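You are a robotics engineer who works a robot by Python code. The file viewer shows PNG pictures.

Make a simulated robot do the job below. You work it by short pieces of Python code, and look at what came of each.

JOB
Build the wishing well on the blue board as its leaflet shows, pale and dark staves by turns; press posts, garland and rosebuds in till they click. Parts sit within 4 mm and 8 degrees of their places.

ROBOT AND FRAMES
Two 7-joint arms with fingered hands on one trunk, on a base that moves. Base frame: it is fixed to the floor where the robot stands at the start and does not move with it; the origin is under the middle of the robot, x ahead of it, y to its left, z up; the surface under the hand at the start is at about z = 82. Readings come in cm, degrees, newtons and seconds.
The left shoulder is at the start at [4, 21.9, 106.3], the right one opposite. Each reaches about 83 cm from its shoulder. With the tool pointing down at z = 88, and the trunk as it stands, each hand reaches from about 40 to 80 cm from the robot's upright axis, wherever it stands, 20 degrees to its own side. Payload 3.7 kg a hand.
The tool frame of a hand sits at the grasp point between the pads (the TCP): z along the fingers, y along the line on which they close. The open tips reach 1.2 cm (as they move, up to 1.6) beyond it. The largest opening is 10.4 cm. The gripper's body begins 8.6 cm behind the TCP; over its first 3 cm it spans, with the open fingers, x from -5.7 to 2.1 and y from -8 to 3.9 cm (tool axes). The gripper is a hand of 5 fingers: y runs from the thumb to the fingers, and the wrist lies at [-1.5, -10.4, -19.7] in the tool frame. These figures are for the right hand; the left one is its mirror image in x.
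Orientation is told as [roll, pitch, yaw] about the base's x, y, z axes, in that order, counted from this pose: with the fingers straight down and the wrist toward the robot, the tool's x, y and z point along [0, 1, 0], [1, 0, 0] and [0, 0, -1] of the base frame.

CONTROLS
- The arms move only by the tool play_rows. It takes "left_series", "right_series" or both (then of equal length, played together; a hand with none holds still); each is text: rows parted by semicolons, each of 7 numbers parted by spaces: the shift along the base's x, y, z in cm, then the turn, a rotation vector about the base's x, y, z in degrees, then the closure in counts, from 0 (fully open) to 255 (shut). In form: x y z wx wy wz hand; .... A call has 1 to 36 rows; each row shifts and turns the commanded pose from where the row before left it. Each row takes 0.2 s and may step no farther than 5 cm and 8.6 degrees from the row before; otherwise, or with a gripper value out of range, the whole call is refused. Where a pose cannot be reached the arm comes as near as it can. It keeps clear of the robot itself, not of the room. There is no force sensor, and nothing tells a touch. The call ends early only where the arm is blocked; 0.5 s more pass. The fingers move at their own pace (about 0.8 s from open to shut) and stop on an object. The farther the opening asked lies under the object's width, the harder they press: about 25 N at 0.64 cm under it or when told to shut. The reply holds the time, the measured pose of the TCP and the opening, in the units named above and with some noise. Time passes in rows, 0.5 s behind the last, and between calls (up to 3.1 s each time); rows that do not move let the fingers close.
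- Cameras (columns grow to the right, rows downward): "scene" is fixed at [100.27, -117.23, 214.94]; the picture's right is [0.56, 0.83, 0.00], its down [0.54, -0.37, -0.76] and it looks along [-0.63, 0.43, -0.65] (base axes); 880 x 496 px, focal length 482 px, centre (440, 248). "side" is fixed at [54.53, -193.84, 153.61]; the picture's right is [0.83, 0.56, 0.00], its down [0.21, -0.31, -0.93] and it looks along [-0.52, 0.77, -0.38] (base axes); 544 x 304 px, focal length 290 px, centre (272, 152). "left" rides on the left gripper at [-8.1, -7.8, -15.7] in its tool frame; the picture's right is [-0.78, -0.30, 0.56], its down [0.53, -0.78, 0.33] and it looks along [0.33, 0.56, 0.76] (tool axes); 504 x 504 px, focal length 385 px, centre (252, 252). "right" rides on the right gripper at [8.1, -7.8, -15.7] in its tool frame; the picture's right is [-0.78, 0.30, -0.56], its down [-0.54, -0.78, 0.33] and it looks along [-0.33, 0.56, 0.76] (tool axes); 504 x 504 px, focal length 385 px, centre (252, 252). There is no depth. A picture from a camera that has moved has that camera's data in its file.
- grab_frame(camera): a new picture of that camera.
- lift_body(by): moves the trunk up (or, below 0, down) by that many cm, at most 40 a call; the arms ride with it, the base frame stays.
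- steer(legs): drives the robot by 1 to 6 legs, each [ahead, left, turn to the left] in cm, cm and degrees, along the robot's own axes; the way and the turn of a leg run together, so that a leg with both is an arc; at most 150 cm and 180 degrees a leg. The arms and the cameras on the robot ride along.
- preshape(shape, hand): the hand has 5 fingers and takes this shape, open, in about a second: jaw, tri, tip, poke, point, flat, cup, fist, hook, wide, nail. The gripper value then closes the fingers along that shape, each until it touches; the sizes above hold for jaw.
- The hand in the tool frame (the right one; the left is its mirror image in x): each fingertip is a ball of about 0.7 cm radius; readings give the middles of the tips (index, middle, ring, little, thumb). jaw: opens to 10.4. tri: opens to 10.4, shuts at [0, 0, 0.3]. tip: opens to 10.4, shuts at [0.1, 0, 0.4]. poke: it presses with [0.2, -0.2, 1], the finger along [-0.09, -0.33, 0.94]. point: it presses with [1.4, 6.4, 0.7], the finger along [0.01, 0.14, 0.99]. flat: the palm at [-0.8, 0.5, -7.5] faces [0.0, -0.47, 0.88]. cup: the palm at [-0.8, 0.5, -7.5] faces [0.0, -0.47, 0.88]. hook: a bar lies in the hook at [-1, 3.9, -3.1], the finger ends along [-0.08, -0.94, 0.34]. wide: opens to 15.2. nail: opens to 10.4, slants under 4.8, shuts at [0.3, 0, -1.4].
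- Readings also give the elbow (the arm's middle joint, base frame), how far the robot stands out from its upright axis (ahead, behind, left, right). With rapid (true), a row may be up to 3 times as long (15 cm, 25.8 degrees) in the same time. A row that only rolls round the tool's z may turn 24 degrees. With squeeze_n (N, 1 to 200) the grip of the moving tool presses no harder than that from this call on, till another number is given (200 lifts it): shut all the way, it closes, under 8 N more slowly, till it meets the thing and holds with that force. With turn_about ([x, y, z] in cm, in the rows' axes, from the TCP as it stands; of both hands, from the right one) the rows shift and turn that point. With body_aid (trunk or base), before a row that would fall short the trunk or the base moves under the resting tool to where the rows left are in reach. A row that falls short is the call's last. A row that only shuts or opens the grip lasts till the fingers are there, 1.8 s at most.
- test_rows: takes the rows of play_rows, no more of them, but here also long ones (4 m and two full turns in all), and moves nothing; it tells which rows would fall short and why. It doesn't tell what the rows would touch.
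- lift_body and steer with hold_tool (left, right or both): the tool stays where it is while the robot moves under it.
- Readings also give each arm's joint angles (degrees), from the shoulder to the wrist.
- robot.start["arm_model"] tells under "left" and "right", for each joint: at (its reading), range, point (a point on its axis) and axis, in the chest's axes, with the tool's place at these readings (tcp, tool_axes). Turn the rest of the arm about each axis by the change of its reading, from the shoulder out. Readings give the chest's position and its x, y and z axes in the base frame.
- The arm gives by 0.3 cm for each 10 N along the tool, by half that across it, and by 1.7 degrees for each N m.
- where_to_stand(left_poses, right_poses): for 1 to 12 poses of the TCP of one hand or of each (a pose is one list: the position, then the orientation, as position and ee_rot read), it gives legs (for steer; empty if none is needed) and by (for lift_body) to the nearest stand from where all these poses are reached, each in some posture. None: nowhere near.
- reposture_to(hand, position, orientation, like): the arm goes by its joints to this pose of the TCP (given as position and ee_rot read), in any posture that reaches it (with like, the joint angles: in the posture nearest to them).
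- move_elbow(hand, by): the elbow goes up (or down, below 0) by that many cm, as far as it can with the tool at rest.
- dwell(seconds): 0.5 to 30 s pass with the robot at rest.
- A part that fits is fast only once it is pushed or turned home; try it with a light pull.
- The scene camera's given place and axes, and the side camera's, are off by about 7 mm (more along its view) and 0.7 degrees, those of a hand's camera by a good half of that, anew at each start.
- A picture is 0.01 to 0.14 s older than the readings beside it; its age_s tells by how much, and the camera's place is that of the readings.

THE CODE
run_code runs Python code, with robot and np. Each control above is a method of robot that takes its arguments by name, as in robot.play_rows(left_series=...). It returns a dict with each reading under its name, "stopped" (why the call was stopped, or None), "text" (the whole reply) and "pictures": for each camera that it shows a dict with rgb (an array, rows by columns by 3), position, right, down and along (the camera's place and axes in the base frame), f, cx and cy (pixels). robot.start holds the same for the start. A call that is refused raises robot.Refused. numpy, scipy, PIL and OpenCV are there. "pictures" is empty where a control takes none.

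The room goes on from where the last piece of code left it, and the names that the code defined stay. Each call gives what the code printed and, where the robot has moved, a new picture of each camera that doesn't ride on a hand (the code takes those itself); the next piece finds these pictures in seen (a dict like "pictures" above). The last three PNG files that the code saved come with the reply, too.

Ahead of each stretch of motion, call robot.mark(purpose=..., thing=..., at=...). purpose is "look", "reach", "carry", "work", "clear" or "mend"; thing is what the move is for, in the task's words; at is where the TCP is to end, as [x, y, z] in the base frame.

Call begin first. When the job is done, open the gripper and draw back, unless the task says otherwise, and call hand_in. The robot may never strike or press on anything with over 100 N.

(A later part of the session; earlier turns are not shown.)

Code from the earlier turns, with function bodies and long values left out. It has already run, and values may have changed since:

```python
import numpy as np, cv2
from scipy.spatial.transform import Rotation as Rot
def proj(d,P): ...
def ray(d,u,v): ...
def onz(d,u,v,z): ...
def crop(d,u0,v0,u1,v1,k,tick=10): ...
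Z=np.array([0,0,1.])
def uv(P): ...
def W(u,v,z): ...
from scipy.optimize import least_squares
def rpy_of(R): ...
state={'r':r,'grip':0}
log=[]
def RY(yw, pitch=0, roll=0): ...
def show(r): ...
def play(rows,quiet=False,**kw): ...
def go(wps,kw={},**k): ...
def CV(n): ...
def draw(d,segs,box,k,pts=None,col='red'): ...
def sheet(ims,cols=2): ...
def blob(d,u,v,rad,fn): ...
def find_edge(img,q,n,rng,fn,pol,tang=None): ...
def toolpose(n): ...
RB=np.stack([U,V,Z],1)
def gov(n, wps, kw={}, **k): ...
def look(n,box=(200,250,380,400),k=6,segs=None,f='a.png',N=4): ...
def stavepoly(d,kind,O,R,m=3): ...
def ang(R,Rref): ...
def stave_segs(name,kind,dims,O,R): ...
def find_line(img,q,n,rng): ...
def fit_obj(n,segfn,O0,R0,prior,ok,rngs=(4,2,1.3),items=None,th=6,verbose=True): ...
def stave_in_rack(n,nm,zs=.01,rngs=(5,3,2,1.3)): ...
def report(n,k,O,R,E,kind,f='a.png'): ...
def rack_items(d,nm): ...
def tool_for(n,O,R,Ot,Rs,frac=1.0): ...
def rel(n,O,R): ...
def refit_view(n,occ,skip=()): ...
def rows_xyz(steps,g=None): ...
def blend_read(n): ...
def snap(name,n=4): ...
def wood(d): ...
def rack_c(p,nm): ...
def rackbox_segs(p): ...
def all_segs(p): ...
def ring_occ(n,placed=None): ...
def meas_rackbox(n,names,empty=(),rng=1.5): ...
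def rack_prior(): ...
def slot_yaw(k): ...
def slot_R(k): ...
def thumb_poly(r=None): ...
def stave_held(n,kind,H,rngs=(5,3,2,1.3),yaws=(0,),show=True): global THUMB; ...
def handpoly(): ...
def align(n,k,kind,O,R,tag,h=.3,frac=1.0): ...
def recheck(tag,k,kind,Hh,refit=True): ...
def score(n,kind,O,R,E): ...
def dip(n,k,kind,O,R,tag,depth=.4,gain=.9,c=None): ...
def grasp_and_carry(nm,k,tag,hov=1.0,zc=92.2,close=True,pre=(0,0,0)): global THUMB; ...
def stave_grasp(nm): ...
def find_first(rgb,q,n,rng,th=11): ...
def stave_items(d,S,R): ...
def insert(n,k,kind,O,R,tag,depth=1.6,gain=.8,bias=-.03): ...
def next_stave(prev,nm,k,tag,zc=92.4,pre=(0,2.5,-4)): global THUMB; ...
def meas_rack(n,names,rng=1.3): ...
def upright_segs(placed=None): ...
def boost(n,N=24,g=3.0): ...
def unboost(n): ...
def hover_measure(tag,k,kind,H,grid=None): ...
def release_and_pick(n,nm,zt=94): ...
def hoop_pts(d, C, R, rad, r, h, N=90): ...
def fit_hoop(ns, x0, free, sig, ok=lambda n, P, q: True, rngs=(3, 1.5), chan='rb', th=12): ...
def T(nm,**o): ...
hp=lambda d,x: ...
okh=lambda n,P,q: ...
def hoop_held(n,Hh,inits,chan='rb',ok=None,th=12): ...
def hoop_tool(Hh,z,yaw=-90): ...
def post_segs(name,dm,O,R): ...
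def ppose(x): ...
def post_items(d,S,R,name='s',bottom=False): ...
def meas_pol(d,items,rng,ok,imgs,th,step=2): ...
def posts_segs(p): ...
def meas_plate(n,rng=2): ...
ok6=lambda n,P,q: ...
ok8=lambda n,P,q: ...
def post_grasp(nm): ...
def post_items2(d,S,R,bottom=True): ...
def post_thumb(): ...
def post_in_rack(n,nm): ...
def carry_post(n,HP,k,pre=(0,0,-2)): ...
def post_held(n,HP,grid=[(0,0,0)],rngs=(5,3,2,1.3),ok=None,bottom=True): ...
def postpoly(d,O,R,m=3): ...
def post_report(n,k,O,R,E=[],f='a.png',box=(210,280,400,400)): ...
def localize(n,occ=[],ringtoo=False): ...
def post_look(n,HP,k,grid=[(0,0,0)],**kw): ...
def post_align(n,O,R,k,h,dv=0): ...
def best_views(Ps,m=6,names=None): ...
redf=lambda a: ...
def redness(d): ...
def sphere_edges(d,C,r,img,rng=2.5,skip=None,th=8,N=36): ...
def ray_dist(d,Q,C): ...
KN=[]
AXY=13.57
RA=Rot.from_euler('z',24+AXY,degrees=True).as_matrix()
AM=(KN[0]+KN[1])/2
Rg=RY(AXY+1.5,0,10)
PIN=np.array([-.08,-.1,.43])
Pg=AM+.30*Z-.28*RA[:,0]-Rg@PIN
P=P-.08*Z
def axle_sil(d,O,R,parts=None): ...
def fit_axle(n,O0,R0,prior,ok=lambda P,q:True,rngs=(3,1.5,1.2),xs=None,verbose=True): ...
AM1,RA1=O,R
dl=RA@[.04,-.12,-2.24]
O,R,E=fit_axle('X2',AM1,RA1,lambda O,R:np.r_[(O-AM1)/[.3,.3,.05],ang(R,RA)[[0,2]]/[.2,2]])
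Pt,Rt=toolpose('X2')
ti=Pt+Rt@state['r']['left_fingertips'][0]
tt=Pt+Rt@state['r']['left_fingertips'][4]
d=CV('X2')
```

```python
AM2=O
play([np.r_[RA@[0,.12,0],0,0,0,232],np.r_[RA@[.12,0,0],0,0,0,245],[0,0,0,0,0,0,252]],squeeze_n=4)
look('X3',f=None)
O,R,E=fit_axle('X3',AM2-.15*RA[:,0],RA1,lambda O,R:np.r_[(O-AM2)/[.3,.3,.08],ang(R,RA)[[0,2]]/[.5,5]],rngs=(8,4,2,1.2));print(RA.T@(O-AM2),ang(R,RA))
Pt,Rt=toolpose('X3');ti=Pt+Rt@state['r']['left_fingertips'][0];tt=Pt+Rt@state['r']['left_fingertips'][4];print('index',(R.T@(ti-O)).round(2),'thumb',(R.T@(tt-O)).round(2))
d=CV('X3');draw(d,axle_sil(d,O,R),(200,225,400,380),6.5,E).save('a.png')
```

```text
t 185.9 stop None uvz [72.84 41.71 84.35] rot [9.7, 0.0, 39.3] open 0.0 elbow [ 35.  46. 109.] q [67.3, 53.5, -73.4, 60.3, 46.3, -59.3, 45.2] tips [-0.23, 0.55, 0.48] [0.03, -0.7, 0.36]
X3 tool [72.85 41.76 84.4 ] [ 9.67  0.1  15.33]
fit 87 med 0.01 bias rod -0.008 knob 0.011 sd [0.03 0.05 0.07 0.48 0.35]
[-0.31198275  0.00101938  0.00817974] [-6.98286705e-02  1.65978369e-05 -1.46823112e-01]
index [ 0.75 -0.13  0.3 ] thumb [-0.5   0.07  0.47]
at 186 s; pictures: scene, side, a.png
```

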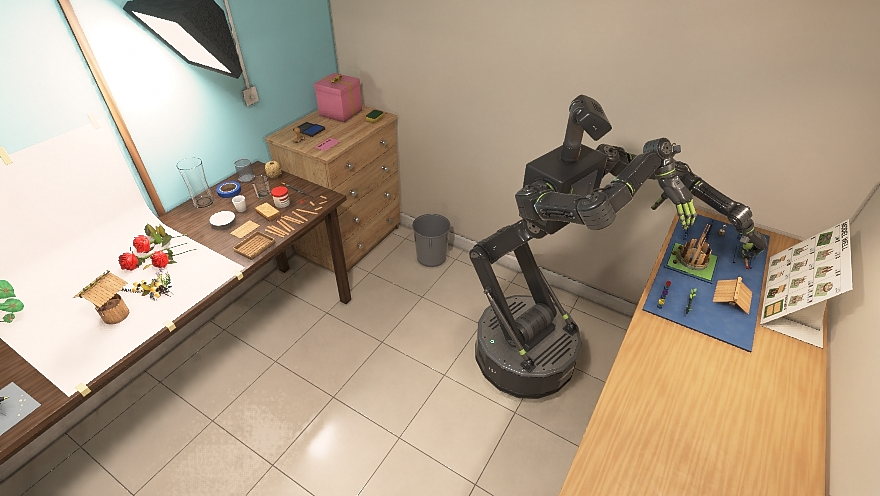

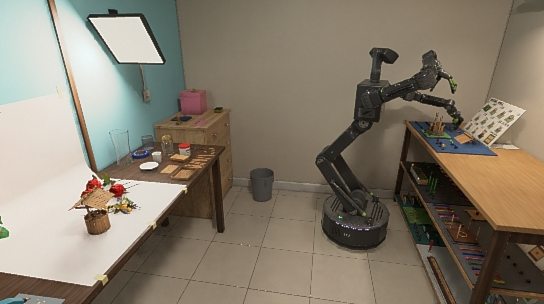

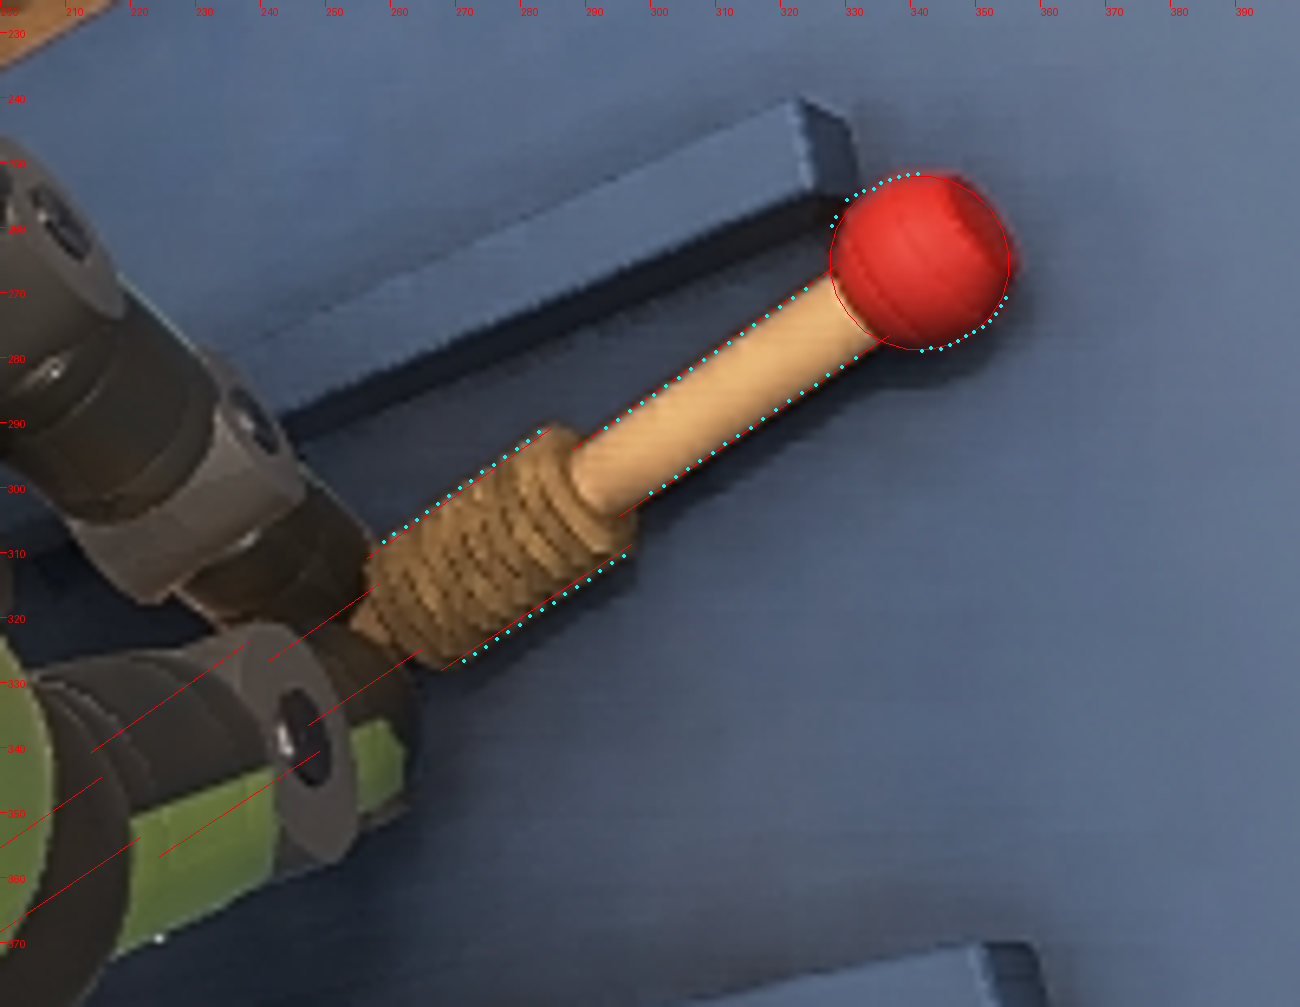

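```python
HA=rel('X3',O,R)
robot.mark(purpose='carry',thing='axle',at=W(54.8,28.0,95.7).tolist())
play(rows_xyz([.3*Z,.6*Z,.7*Z,.4*Z]))
look('X4',f=None)
def axle_held(n,H,sd=(.06,.1,.1,2,3),rngs=(8,4,2,1.2),ok=lambda P,q:True):
    Pt,Rt=toolpose(n);Op,Rp=Pt+Rt@H[0],Rt@H[1]
    O,R,E=fit_axle(n,Op,Rp,lambda O,R:np.r_[Rp.T@(O-Op)/sd[:3],ang(R,Rp)[[0,2]]/sd[3:]],rngs=rngs,ok=ok);print('change',(Rp.T@(O-Op)).round(2),ang(R,Rp).round(1),'at',uv(O).round(2))
    d=CV(n);state['im']=draw(d,axle_sil(d,O,R),(200,225,400,380),6.5,E);return O,R,rel(n,O,R)
O,R,HA2=axle_held('X4',HA);state['im'].save('a.png')
```

```text
t 187.2 stop None uvz [72.71 41.76 86.31] rot [9.6, 0.1, 39.3] open 0.0 elbow [ 35.  47. 110.] q [68.7, 54.5, -72.6, 62.1, 46.8, -61.7, 44.3] tips [-0.24, 0.15, 0.25] [0.02, -0.68, 0.42]
X4 tool [72.84 41.74 86.31] [ 9.63  0.05 15.27]
code110:28: RuntimeWarning: Mean of empty slice.
  if verbose: print('fit',len(E),'med',np.median(np.abs(e)).round(3),'bias rod',e[(rr==.3)].mean().round(3),'knob',e[sx!=0].mean().round(3),'sd',np.sqrt(np.diag(np.linalg.inv(s.jac.T@s.jac))).round(2))
numpy/_core/_methods.py:144: RuntimeWarning: invalid value encountered in scalar divide
  ret = ret.dtype.type(ret / rcount)
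fit 4 med 0.017 bias rod 0.003 knob nan sd [0.08 0.09 0.1  1.89 1.38]
change [0.01 0.   0.01] [-0.2  0.   0.8] at [72.66 41.69 85.51]
at 187 s; pictures: scene, side, a.png
```

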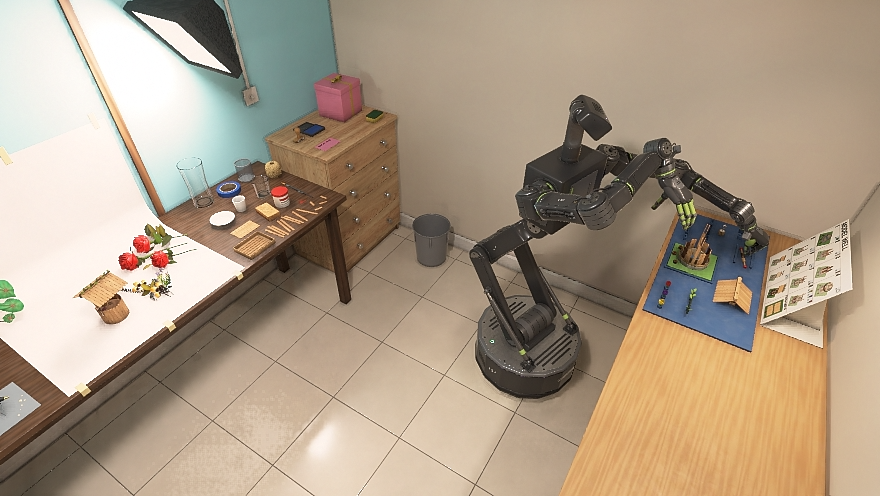

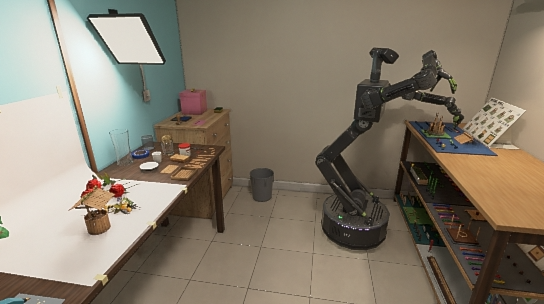

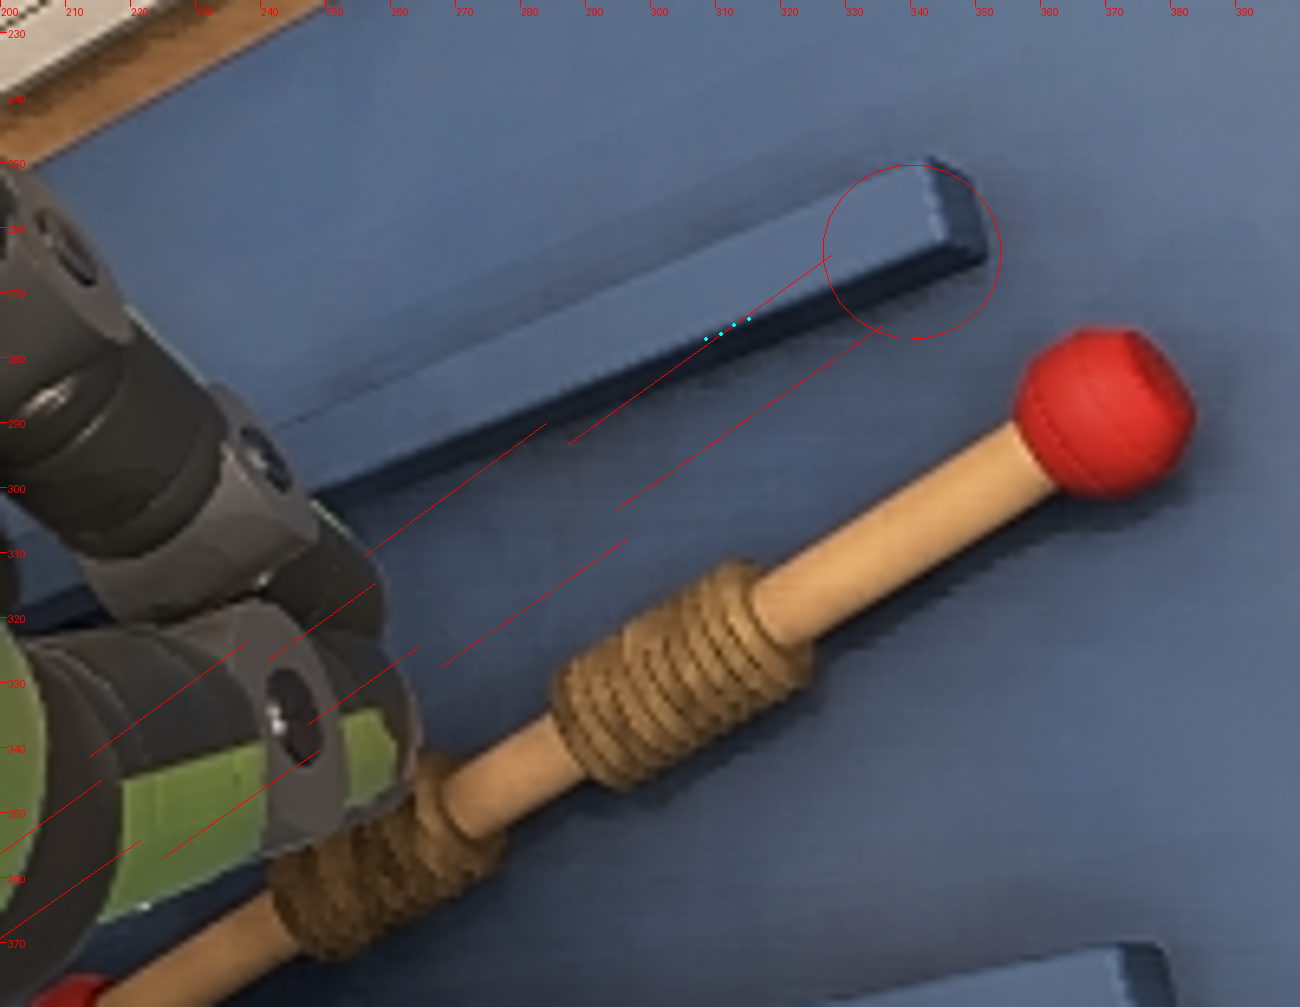

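```python
snap('X5');d=CV('X5')
kq=blob(d,370,290,40,redf);Ck=onz(d,*kq,83.54);print(kq,uv(Ck))
crop(d,170,230,420,430,5).save('a.png')
```

```text
(np.float64(369.7133815551537), np.float64(288.09674502712477)) [73.18507993 35.86979686 83.54      ]
at 189 s; pictures: a.png
```

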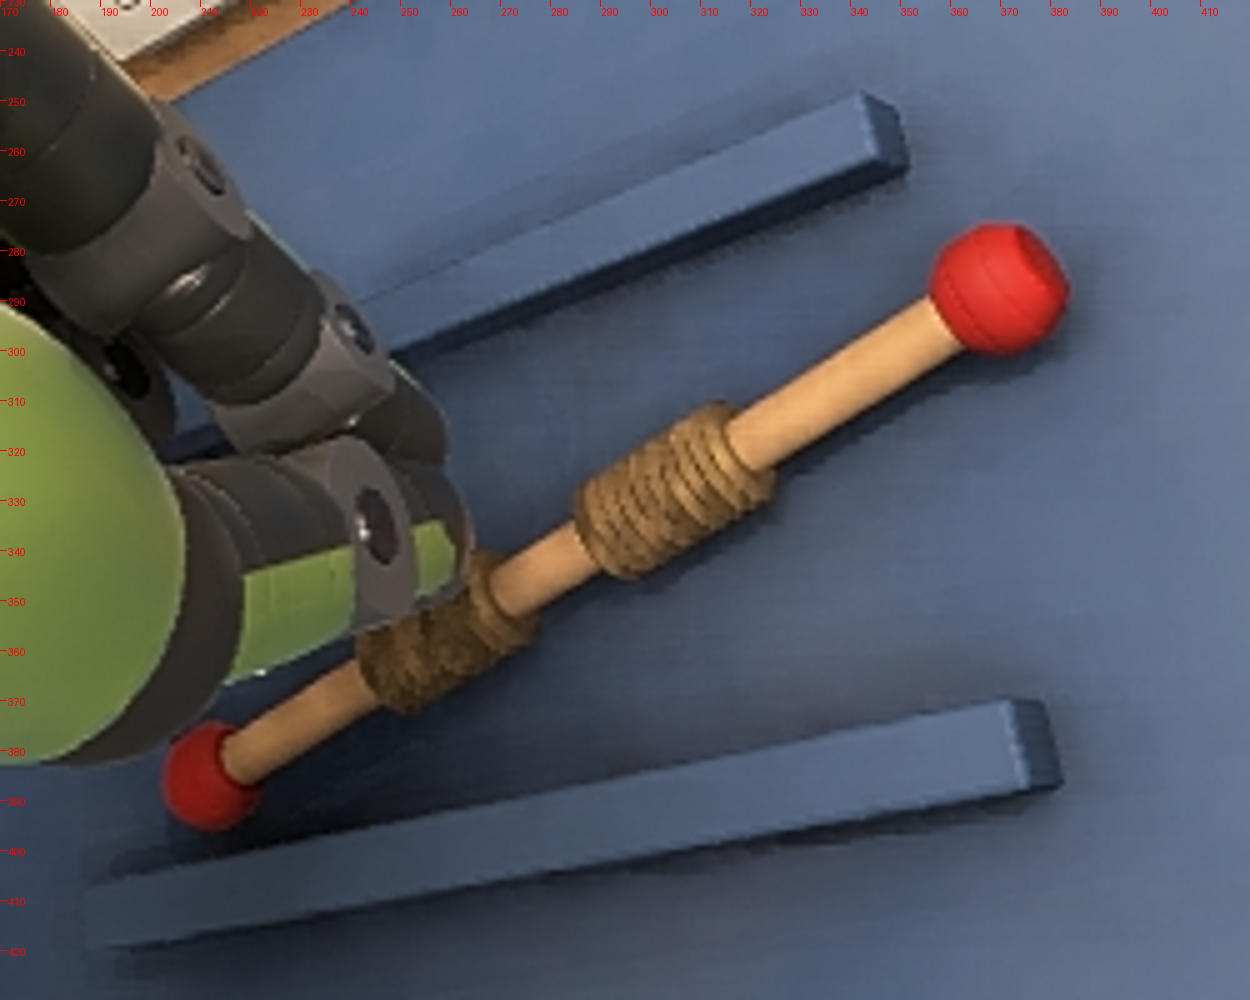

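```python
Cl=onz(d,212,385,83.54);a_=(Cl-Ck)/np.linalg.norm(Cl-Ck);R0=np.stack([np.cross(a_,Z),a_,Z],1)
O,R,E=fit_axle('X5',Ck+5.8*a_,R0,lambda O,R:np.r_[(O[2]-83.54)/.03,ang(R,R0)[[0,2]]/[.2,3]]);AM3,RA3=O,R;ya=ang(R,RB)[2];print(uv(O),ya,np.linalg.norm(Cl-Ck))
robot.mark(purpose='mend',thing='axle',at=(AM3-.4*Z).tolist())
r=robot.preshape(shape='nail',hand='left');state['r']=r;state['grip']=0;show(r)
Rg=RY(ya);Pg=AM3-Rg@[-.3,0,0];Pg[2]=85.6
gov('X5',[(Pg,Rg,212)],vmax=.6,wmax=3.5)
look('X6',box=(150,200,410,420),k=5,segs=lambda d:axle_sil(d,AM3,RA3));print(state['r']['left_fingertips'])
```

```text
fit 85 med 0.009 bias rod -0.004 knob 0.003 sd [0.02 0.03 0.03 0.2  0.25]
[71.87338993 41.50434976 83.54151942] 13.186791287221908 11.654152484060178
t 190.4 stop None uvz [72.69 41.78 86.27] rot [9.7, 0.1, 39.3] open 9.48 elbow [ 35.  47. 110.] q [68.7, 54.5, -72.6, 62.1, 46.8, -61.7, 44.3] tips [0.01, 5.57, 0.29] [-0.01, -5.71, 0.19]
t 191.5 stop None uvz [71.81 41.76 85.45] rot [0.4, 0.2, 37.4] open 3.66 elbow [ 33.  49. 109.] q [64.3, 59.8, -69.1, 65.7, 54.6, -54.0, 42.9] tips [-0.19, 2.29, -1.45] [-0.17, -2.49, -1.43]
X6 tool [71.91 41.78 85.45] [ 0.23  0.23 13.48]
[[-0.19, 2.29, -1.45], [0.9, -0.31, -4.69], [2.56, -0.71, -5.57], [3.61, -0.84, -6.13], [-0.17, -2.49, -1.43]]
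at 192 s; pictures: scene, side, a.png
```

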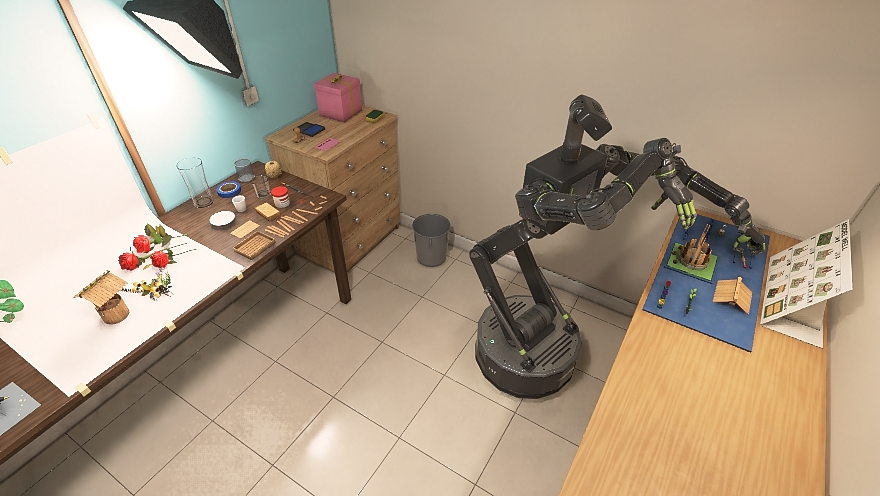

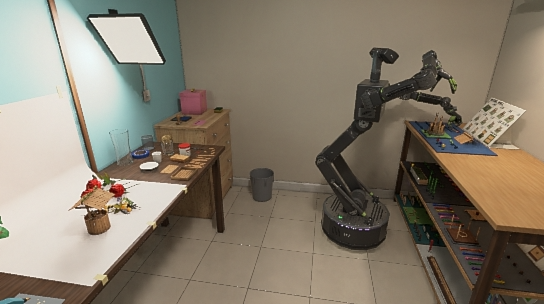

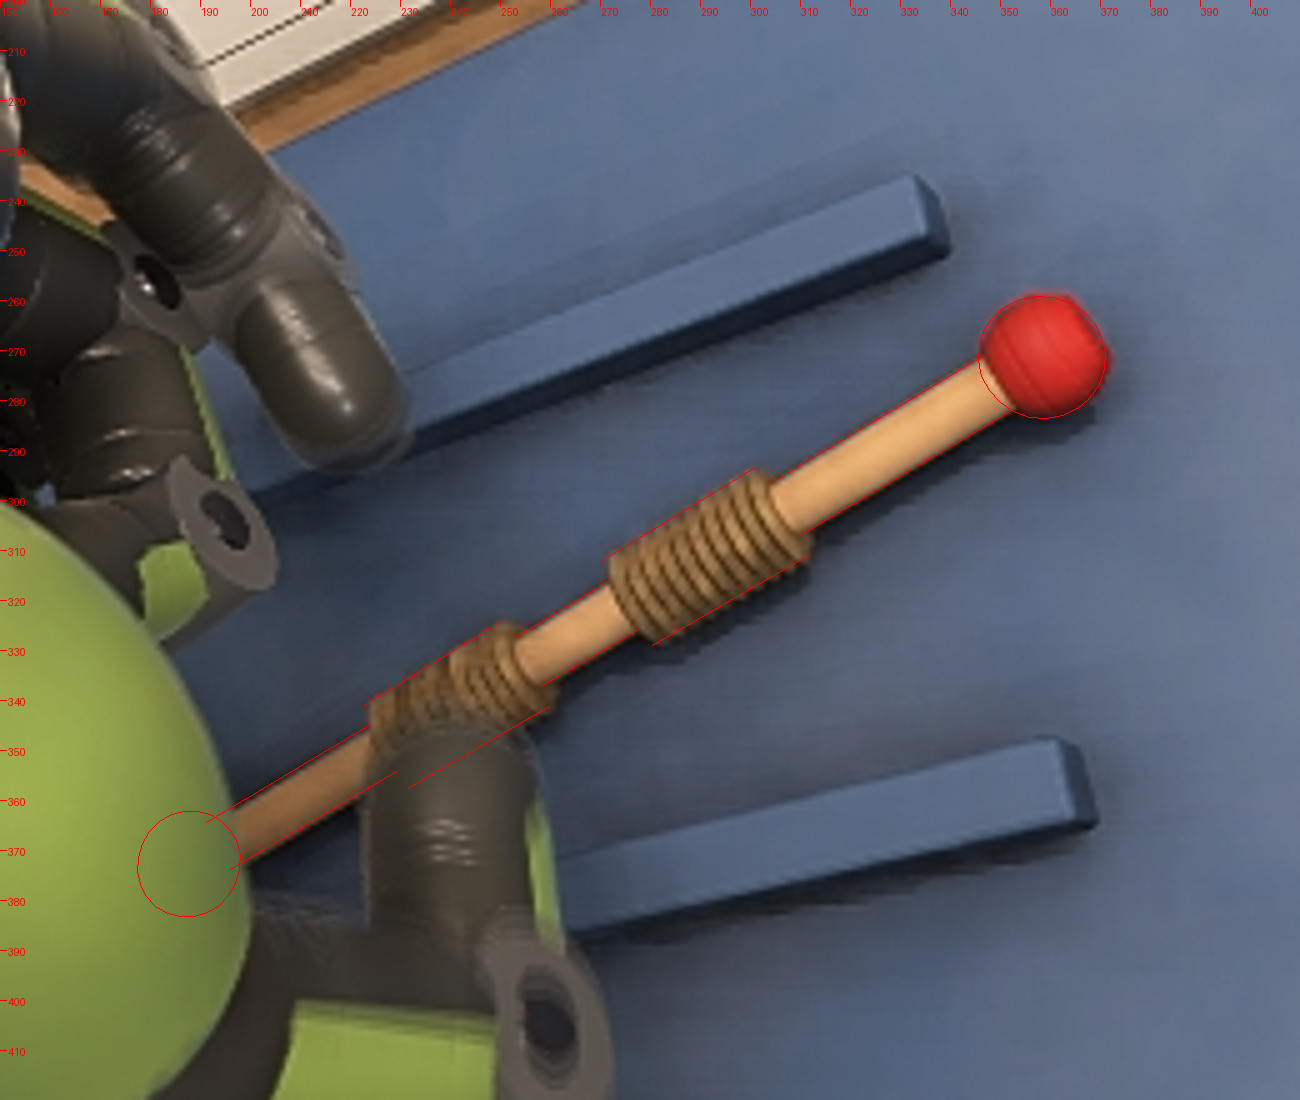

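```python
r=robot.grab_frame(camera='left');print({k:r[k] for k in r if k.startswith('left') or k=='t'})
look('X6',box=(150,200,410,420),k=5,segs=lambda d:axle_sil(d,AM3,RA3))
crop(CV('X6'),180,270,280,390,10).save('b.png')
```

```text
{}
X6 tool [71.91 41.78 85.45] [ 0.23  0.24 13.49]
at 192 s; pictures: a.png, b.png
```

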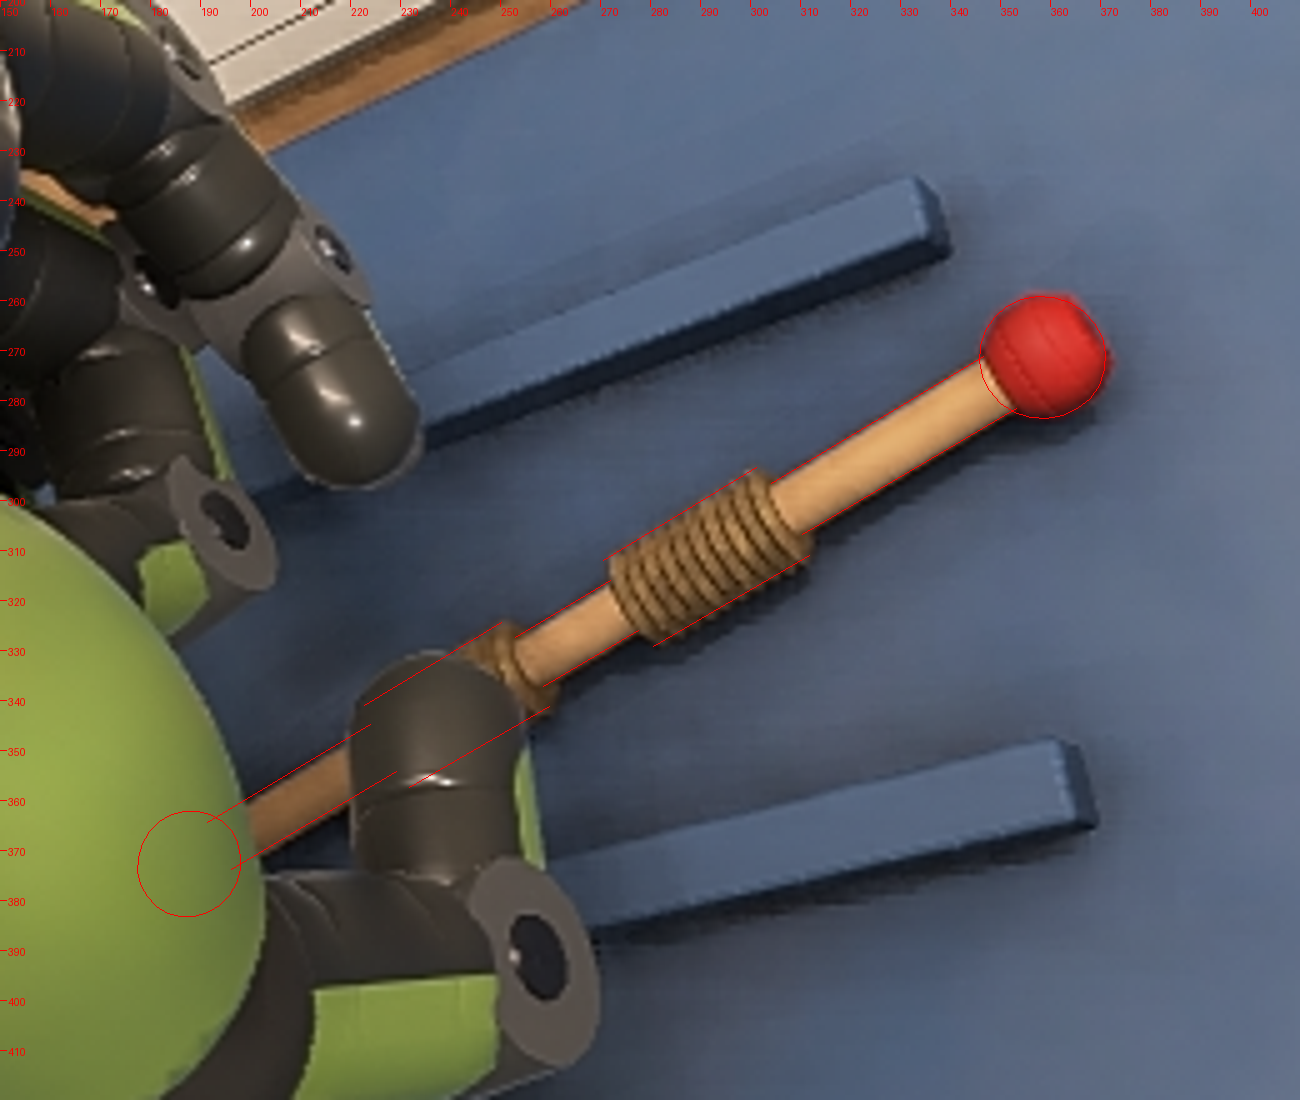

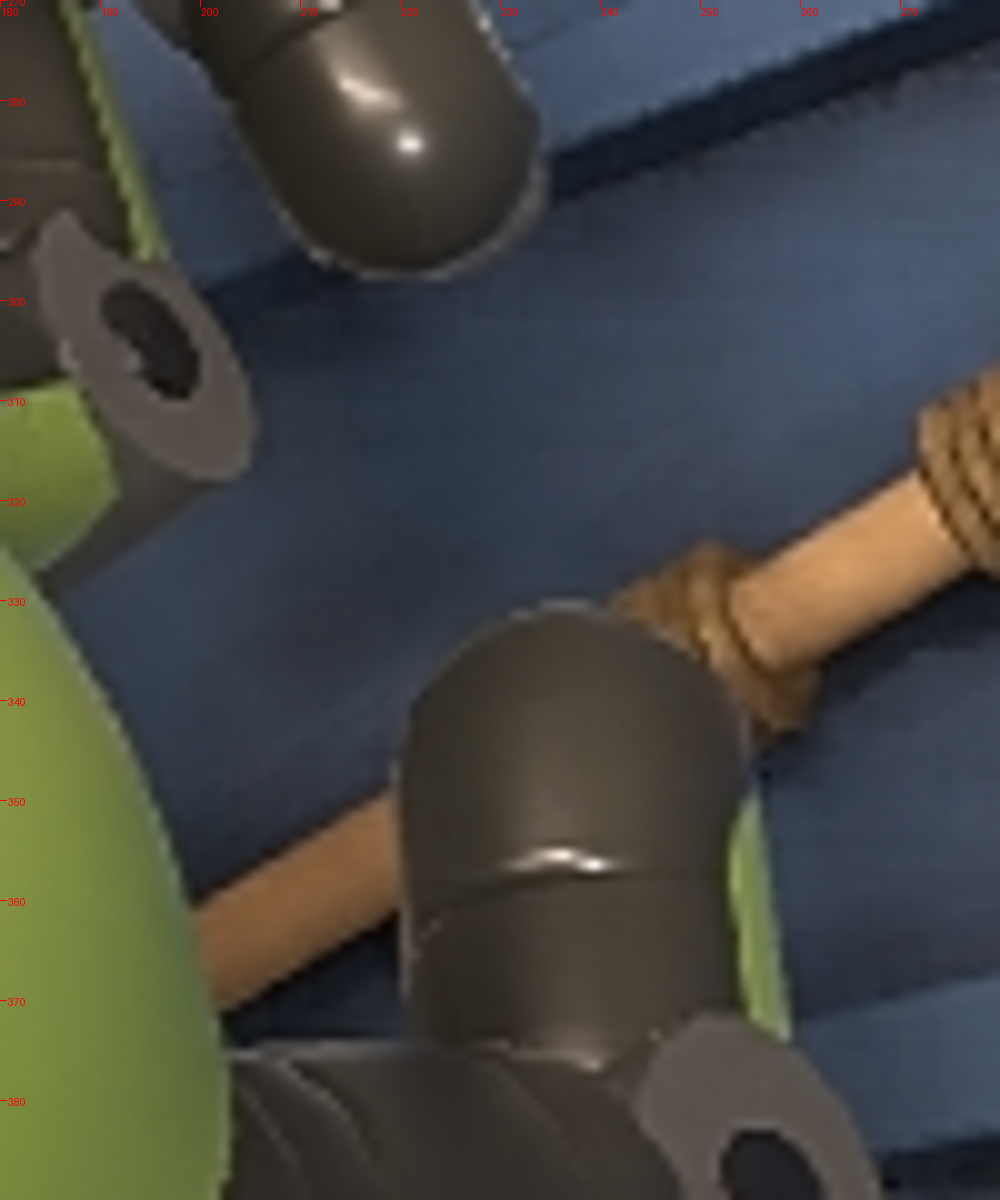

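```python
def tray(n,u,v):
    d=CV(n);Pt,Rt=toolpose(n);r=Rt.T@ray(d,u,v);return Rt.T@(d['position']-Pt),r/np.linalg.norm(r)
def atx(n,u,v,x):
    c,r=tray(n,u,v);return (c+r*(x-c[0])/r[0]).round(2)
for x in (0,.3,.5): print('curled joint',atx('X6',195,304,x))
print('index tip',[atx('X6',220.5,283,x) for x in (-.15,-.3)],'thumb',[atx('X6',237,348,x) for x in (-.15,-.3)])
for nm,q,rp in [('index',(220.5,283),14.3),('thumb',(237,348),17.5)]:
    c,r=tray('X6',*q);print(nm,[(z,(c+r*(z-c[2])/r[2]).round(2),round(rp/385*(z-c[2])/r[2],2)) for z in (-1.45,)])
print('index DIP',atx('X6',216,249,-1.0),'thumb IP',atx('X6',258,392,-1.05))
r=robot.grab_frame(camera='left');print(r.keys(),r['text'])
```

```text
curled joint [ 0.    0.07 -3.47]
curled joint [ 0.3   0.36 -3.05]
curled joint [ 0.5   0.55 -2.76]
index tip [array([-0.15,  1.88, -1.07]), array([-0.3 ,  1.7 , -1.33])] thumb [array([-0.15, -1.8 , -1.41]), array([-0.3 , -1.91, -1.66])]
index [(-1.45, array([-0.37,  1.62, -1.45]), np.float64(0.72))]
thumb [(-1.45, array([-0.17, -1.81, -1.45]), np.float64(0.81))]
index DIP [-1.    3.15 -1.95] thumb IP [-1.05 -4.26 -2.4 ]
dict_keys(['stopped', 'text', 'taken', 'pictures']) taken
at 192 s; pictures: none, as the robot has not moved
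```

```python
for rows,r in log:
    if 126<r['t']<134 or 182<r['t']<188:
        s=np.sum([x[:6] for x in rows],0);print(r['t'],'cmd',(RB.T@s[:3]).round(2),s[3:].round(1),rows[-1][6],'->',uv(np.array(r['left_position'])).round(2),r['left_ee_rot'],r['left_opening'],r['left_fingertips'][0],r['left_fingertips'][4],r['left_joint angles'])
for n in ['K1','K2','K3','K4','K5','X1','X2','X3','X4','X5','X6']: print(n,uv(toolpose(n)[0]).round(2),(rpy_of(toolpose(n)[1])).round(2))
ims=[]
for n in ['X1','X2','X3','X4']:
    d=dict(CV(n));d['rgb']=(255*(d['rgb']/255.)**.55).astype(np.uint8);ims.append(crop(d,195,270,295,375,7))
sheet(ims).save('a.png')
```

```text
129.4 cmd [  5.75 -27.44  -4.41] [ -0.3   1.4 -65.6] 200.0 -> [64.58  3.23 85.54] [0.1, -0.1, -6.1] 1.99 [0.01, 1.78, 0.39] [0.02, -1.9, 0.26] [69.3, 30.4, -75.9, 76.7, 50.6, -57.6, 36.7]
130.5 cmd [-0.03  0.16 -1.58] [-0.2  0.3 -0. ] 200.0 -> [64.62  3.41 84.32] [0.2, -0.4, -6.2] 2.0 [0.01, 1.78, 0.39] [0.02, -1.9, 0.26] [67.7, 30.4, -76.1, 76.1, 49.4, -56.0, 36.9]
131.3 cmd [0. 0. 0.] [0 0 0] 250 -> [64.65  3.38 84.31] [-0.2, 0.1, -6.0] 0.46 [-0.12, 0.92, 0.39] [-0.09, -0.91, 0.32] [67.8, 30.2, -75.9, 75.7, 50.0, -56.1, 36.5]
133.1 cmd [0.   0.   2.55] [0. 0. 0.] 252.0 -> [64.55  3.46 86.53] [-0.2, 0.2, -6.1] 0.53 [-0.14, 0.78, 0.37] [-0.04, -0.8, 0.23] [71.0, 31.2, -76.7, 77.8, 52.5, -58.6, 36.9]
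182.9 cmd [ 18.     8.99 -11.42] [ 7.7  5.3 11.9] 225.0 -> [72.6  41.81 86.48] [9.7, 0.1, 39.3] 1.45 [-0.08, 1.26, 0.4] [-0.04, -1.5, 0.22] [69.2, 55.1, -73.4, 62.9, 47.2, -61.9, 44.7]
184.3 cmd [ 0.07 -0.11 -2.24] [0. 0. 0.] 225.0 -> [72.74 41.65 84.23] [9.7, 0.1, 39.3] 1.45 [-0.08, 1.26, 0.4] [-0.04, -1.5, 0.22] [67.1, 53.6, -73.5, 60.7, 46.2, -59.5, 45.6]
185.9 cmd [0.09 0.14 0.  ] [0. 0. 0.] 252 -> [72.84 41.71 84.35] [9.7, 0.0, 39.3] 0.0 [-0.23, 0.55, 0.48] [0.03, -0.7, 0.36] [67.3, 53.5, -73.4, 60.3, 46.3, -59.3, 45.2]
187.2 cmd [0. 0. 2.] [0. 0. 0.] 252.0 -> [72.71 41.76 86.31] [9.6, 0.1, 39.3] 0.0 [-0.24, 0.15, 0.25] [0.02, -0.68, 0.42] [68.7, 54.5, -72.6, 62.1, 46.8, -61.7, 44.3]
K1 [64.64  3.24 85.63] [ 0.24 -0.23 -6.  ]
K2 [64.68  3.3  84.24] [-0.23 -0.01 -6.09]
K3 [64.62  3.42 86.61] [-0.11  0.18 -6.07]
K4 [54.54 33.63 93.63] [ -0.71  -5.53 -65.42]
K5 [54.56 33.39 88.69] [ -0.92  -7.11 -65.45]
X1 [72.62 41.79 86.48] [ 9.73  0.1  39.26]
X2 [72.84 41.61 84.22] [ 9.66  0.15 39.31]
X3 [72.85 41.76 84.4 ] [ 9.67  0.1  39.33]
X4 [72.84 41.74 86.31] [ 9.63  0.05 39.27]
X5 [72.83 41.75 86.3 ] [ 9.66  0.07 39.29]
X6 [71.91 41.78 85.45] [ 0.23  0.24 37.49]
at 192 s; pictures: a.png
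```

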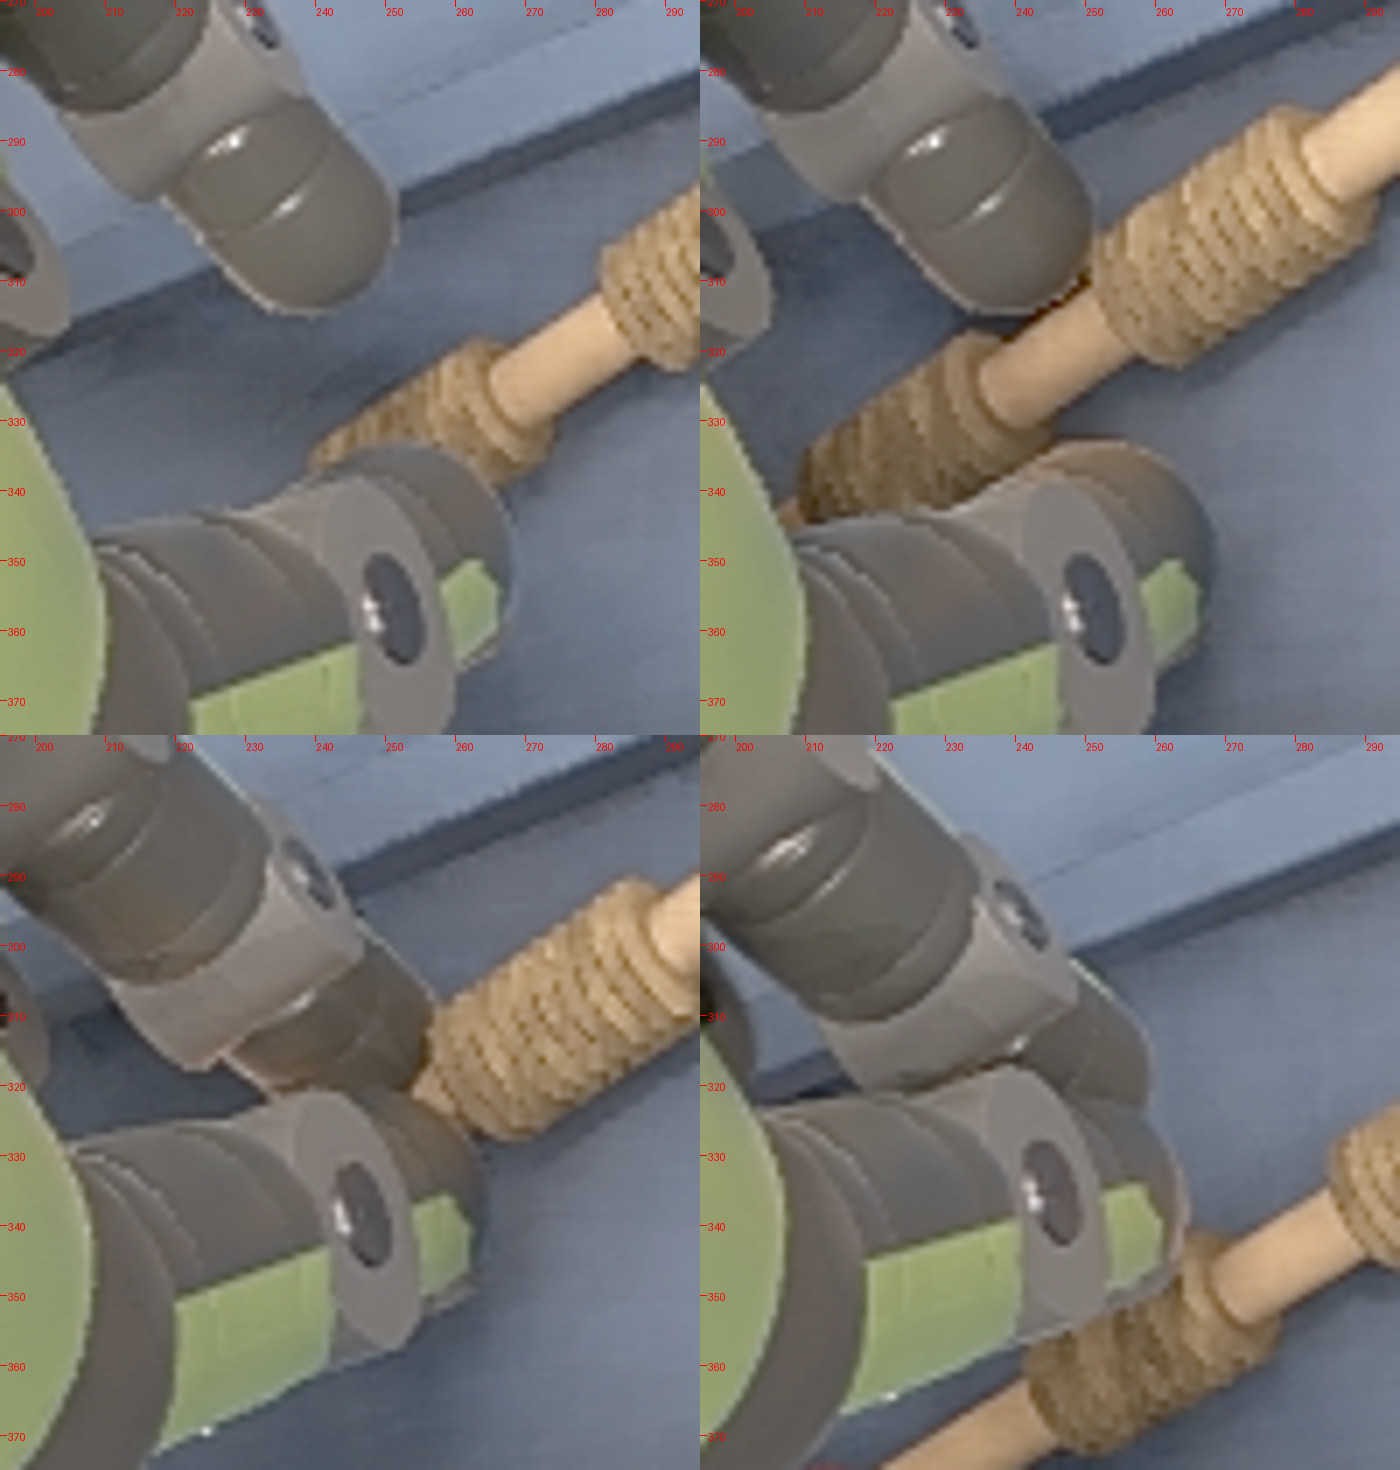

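```python
O,R,E=fit_axle('X6',AM3,RA3,lambda O,R:np.r_[(O[2]-83.54)/.03,ang(R,RA3)[[0,2]]/[.2,3]]);AM6,RA6=O,R;print(uv(O),ang(R,RB))
Rg=RY(ang(R,RB)[2]+.3);Pg=AM6-1.45*RA6[:,1]-Rg@[-.08,-.08,0];Pg[2]=84.05
robot.mark(purpose='mend',thing='axle',at=Pg.tolist())
r=robot.preshape(shape='tip',hand='left');state['r']=r;state['grip']=0;show(r)
P,Rt=toolpose('X6');dl=Pg-P;dl[2]=0
play([np.r_[dl*f,0,0,0,g] for f,g in [(.2,80),(.3,160),(.3,213),(.2,213),(0,213)]])
look('X7',box=(150,200,410,420),k=5,segs=lambda d:axle_sil(d,AM6,RA6))
def tips_rel(n,O,R):
    Pt,Rt=toolpose(n);f=state['r']['left_fingertips'];print('index',(R.T@(Pt+Rt@f[0]-O)).round(2),'thumb',(R.T@(Pt+Rt@f[4]-O)).round(2))
O,R,E=fit_axle('X7',AM6,RA6,lambda O,R:np.r_[(O[2]-83.54)/.03,ang(R,RA6)[[0,2]]/[.2,3]],xs=[(-5.0,-3.0,.3,1)]);tips_rel('X7',O,R)
```

```text
fit 86 med 0.01 bias rod -0.008 knob -0.001 sd [0.02 0.02 0.03 0.2  0.25]
[71.8726416  41.48050937 83.53670084] [9.49388108e-03 1.09889162e-03 1.31842385e+01]
t 192.7 stop None uvz [71.83 41.75 85.47] rot [0.4, 0.3, 37.4] open 9.17 elbow [ 33.  49. 109.] q [64.3, 59.8, -69.1, 65.6, 54.6, -54.1, 42.9] tips [-0.03, 5.64, 0.22] [-0.22, -5.64, 0.27]
t 194.3 stop None uvz [72.19 40.06 85.54] rot [0.4, 0.3, 37.4] open 2.06 elbow [ 34.  48. 109.] q [64.7, 58.0, -69.1, 65.8, 53.0, -55.3, 44.7] tips [0.0, 1.5, 0.41] [0.0, -1.85, 0.3]
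X7 tool [72.17 40.12 85.56] [ 0.27  0.31 13.55]
fit 58 med 0.009 bias rod -0.006 knob 0.003 sd [0.02 0.03 0.03 0.2  0.29]
index [ 1.53 -1.39  1.61] thumb [-1.82 -1.42  1.73]
at 194 s; pictures: scene, side, a.png
```

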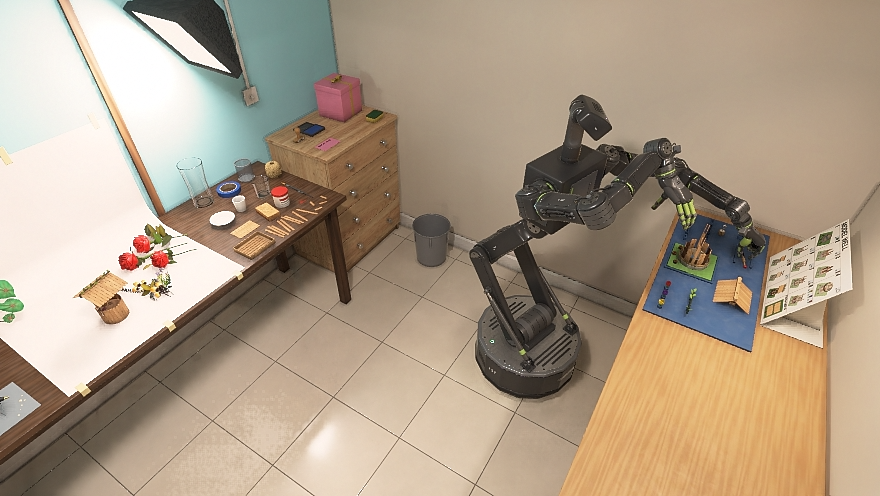

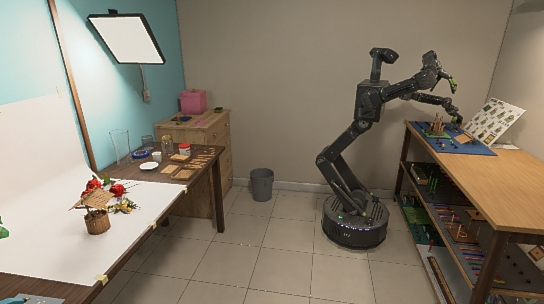

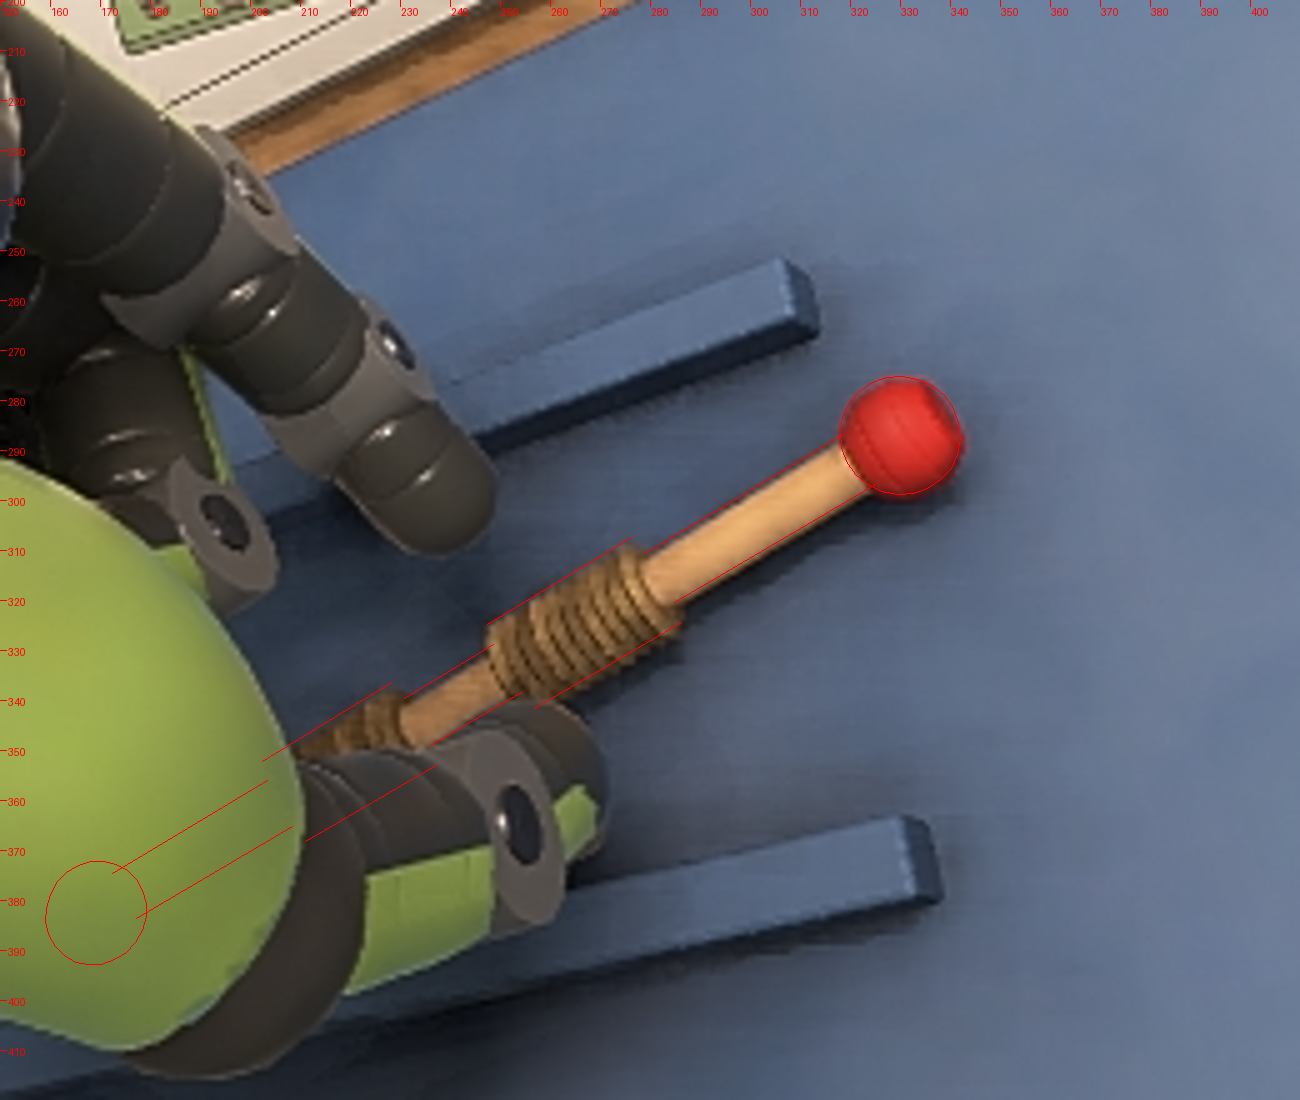

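```python
AM7,RA7=O,R
dl=R@[.12,-.03,0]-1.5*Z
play(rows_xyz([dl*.4,dl*.33,dl*.17,dl*.1]))
look('X8',box=(190,240,370,400),k=7,segs=lambda d:axle_sil(d,AM7,RA7))
O,R,E=fit_axle('X8',AM7,RA7,lambda O,R:np.r_[(O[2]-83.54)/.03,ang(R,RA7)[[0,2]]/[.2,3]],xs=[(-5.0,-3.0,.3,1)]);tips_rel('X8',O,R)
```

```text
t 195.4 stop None uvz [72.34 40.28 84.22] rot [0.4, 0.2, 37.4] open 1.52 elbow [ 34.  48. 109.] q [65.4, 57.6, -72.3, 64.3, 53.8, -52.8, 45.4] tips [-0.2, 1.48, 0.38] [-0.07, -1.61, 0.27]
X8 tool [72.39 40.24 84.16] [ 0.31  0.17 13.53]
fit 58 med 0.008 bias rod -0.008 knob -0.0 sd [0.02 0.03 0.03 0.2  0.3 ]
index [ 1.67 -1.55  0.24] thumb [-1.42 -1.44  0.36]
at 195 s; pictures: scene, side, a.png
```

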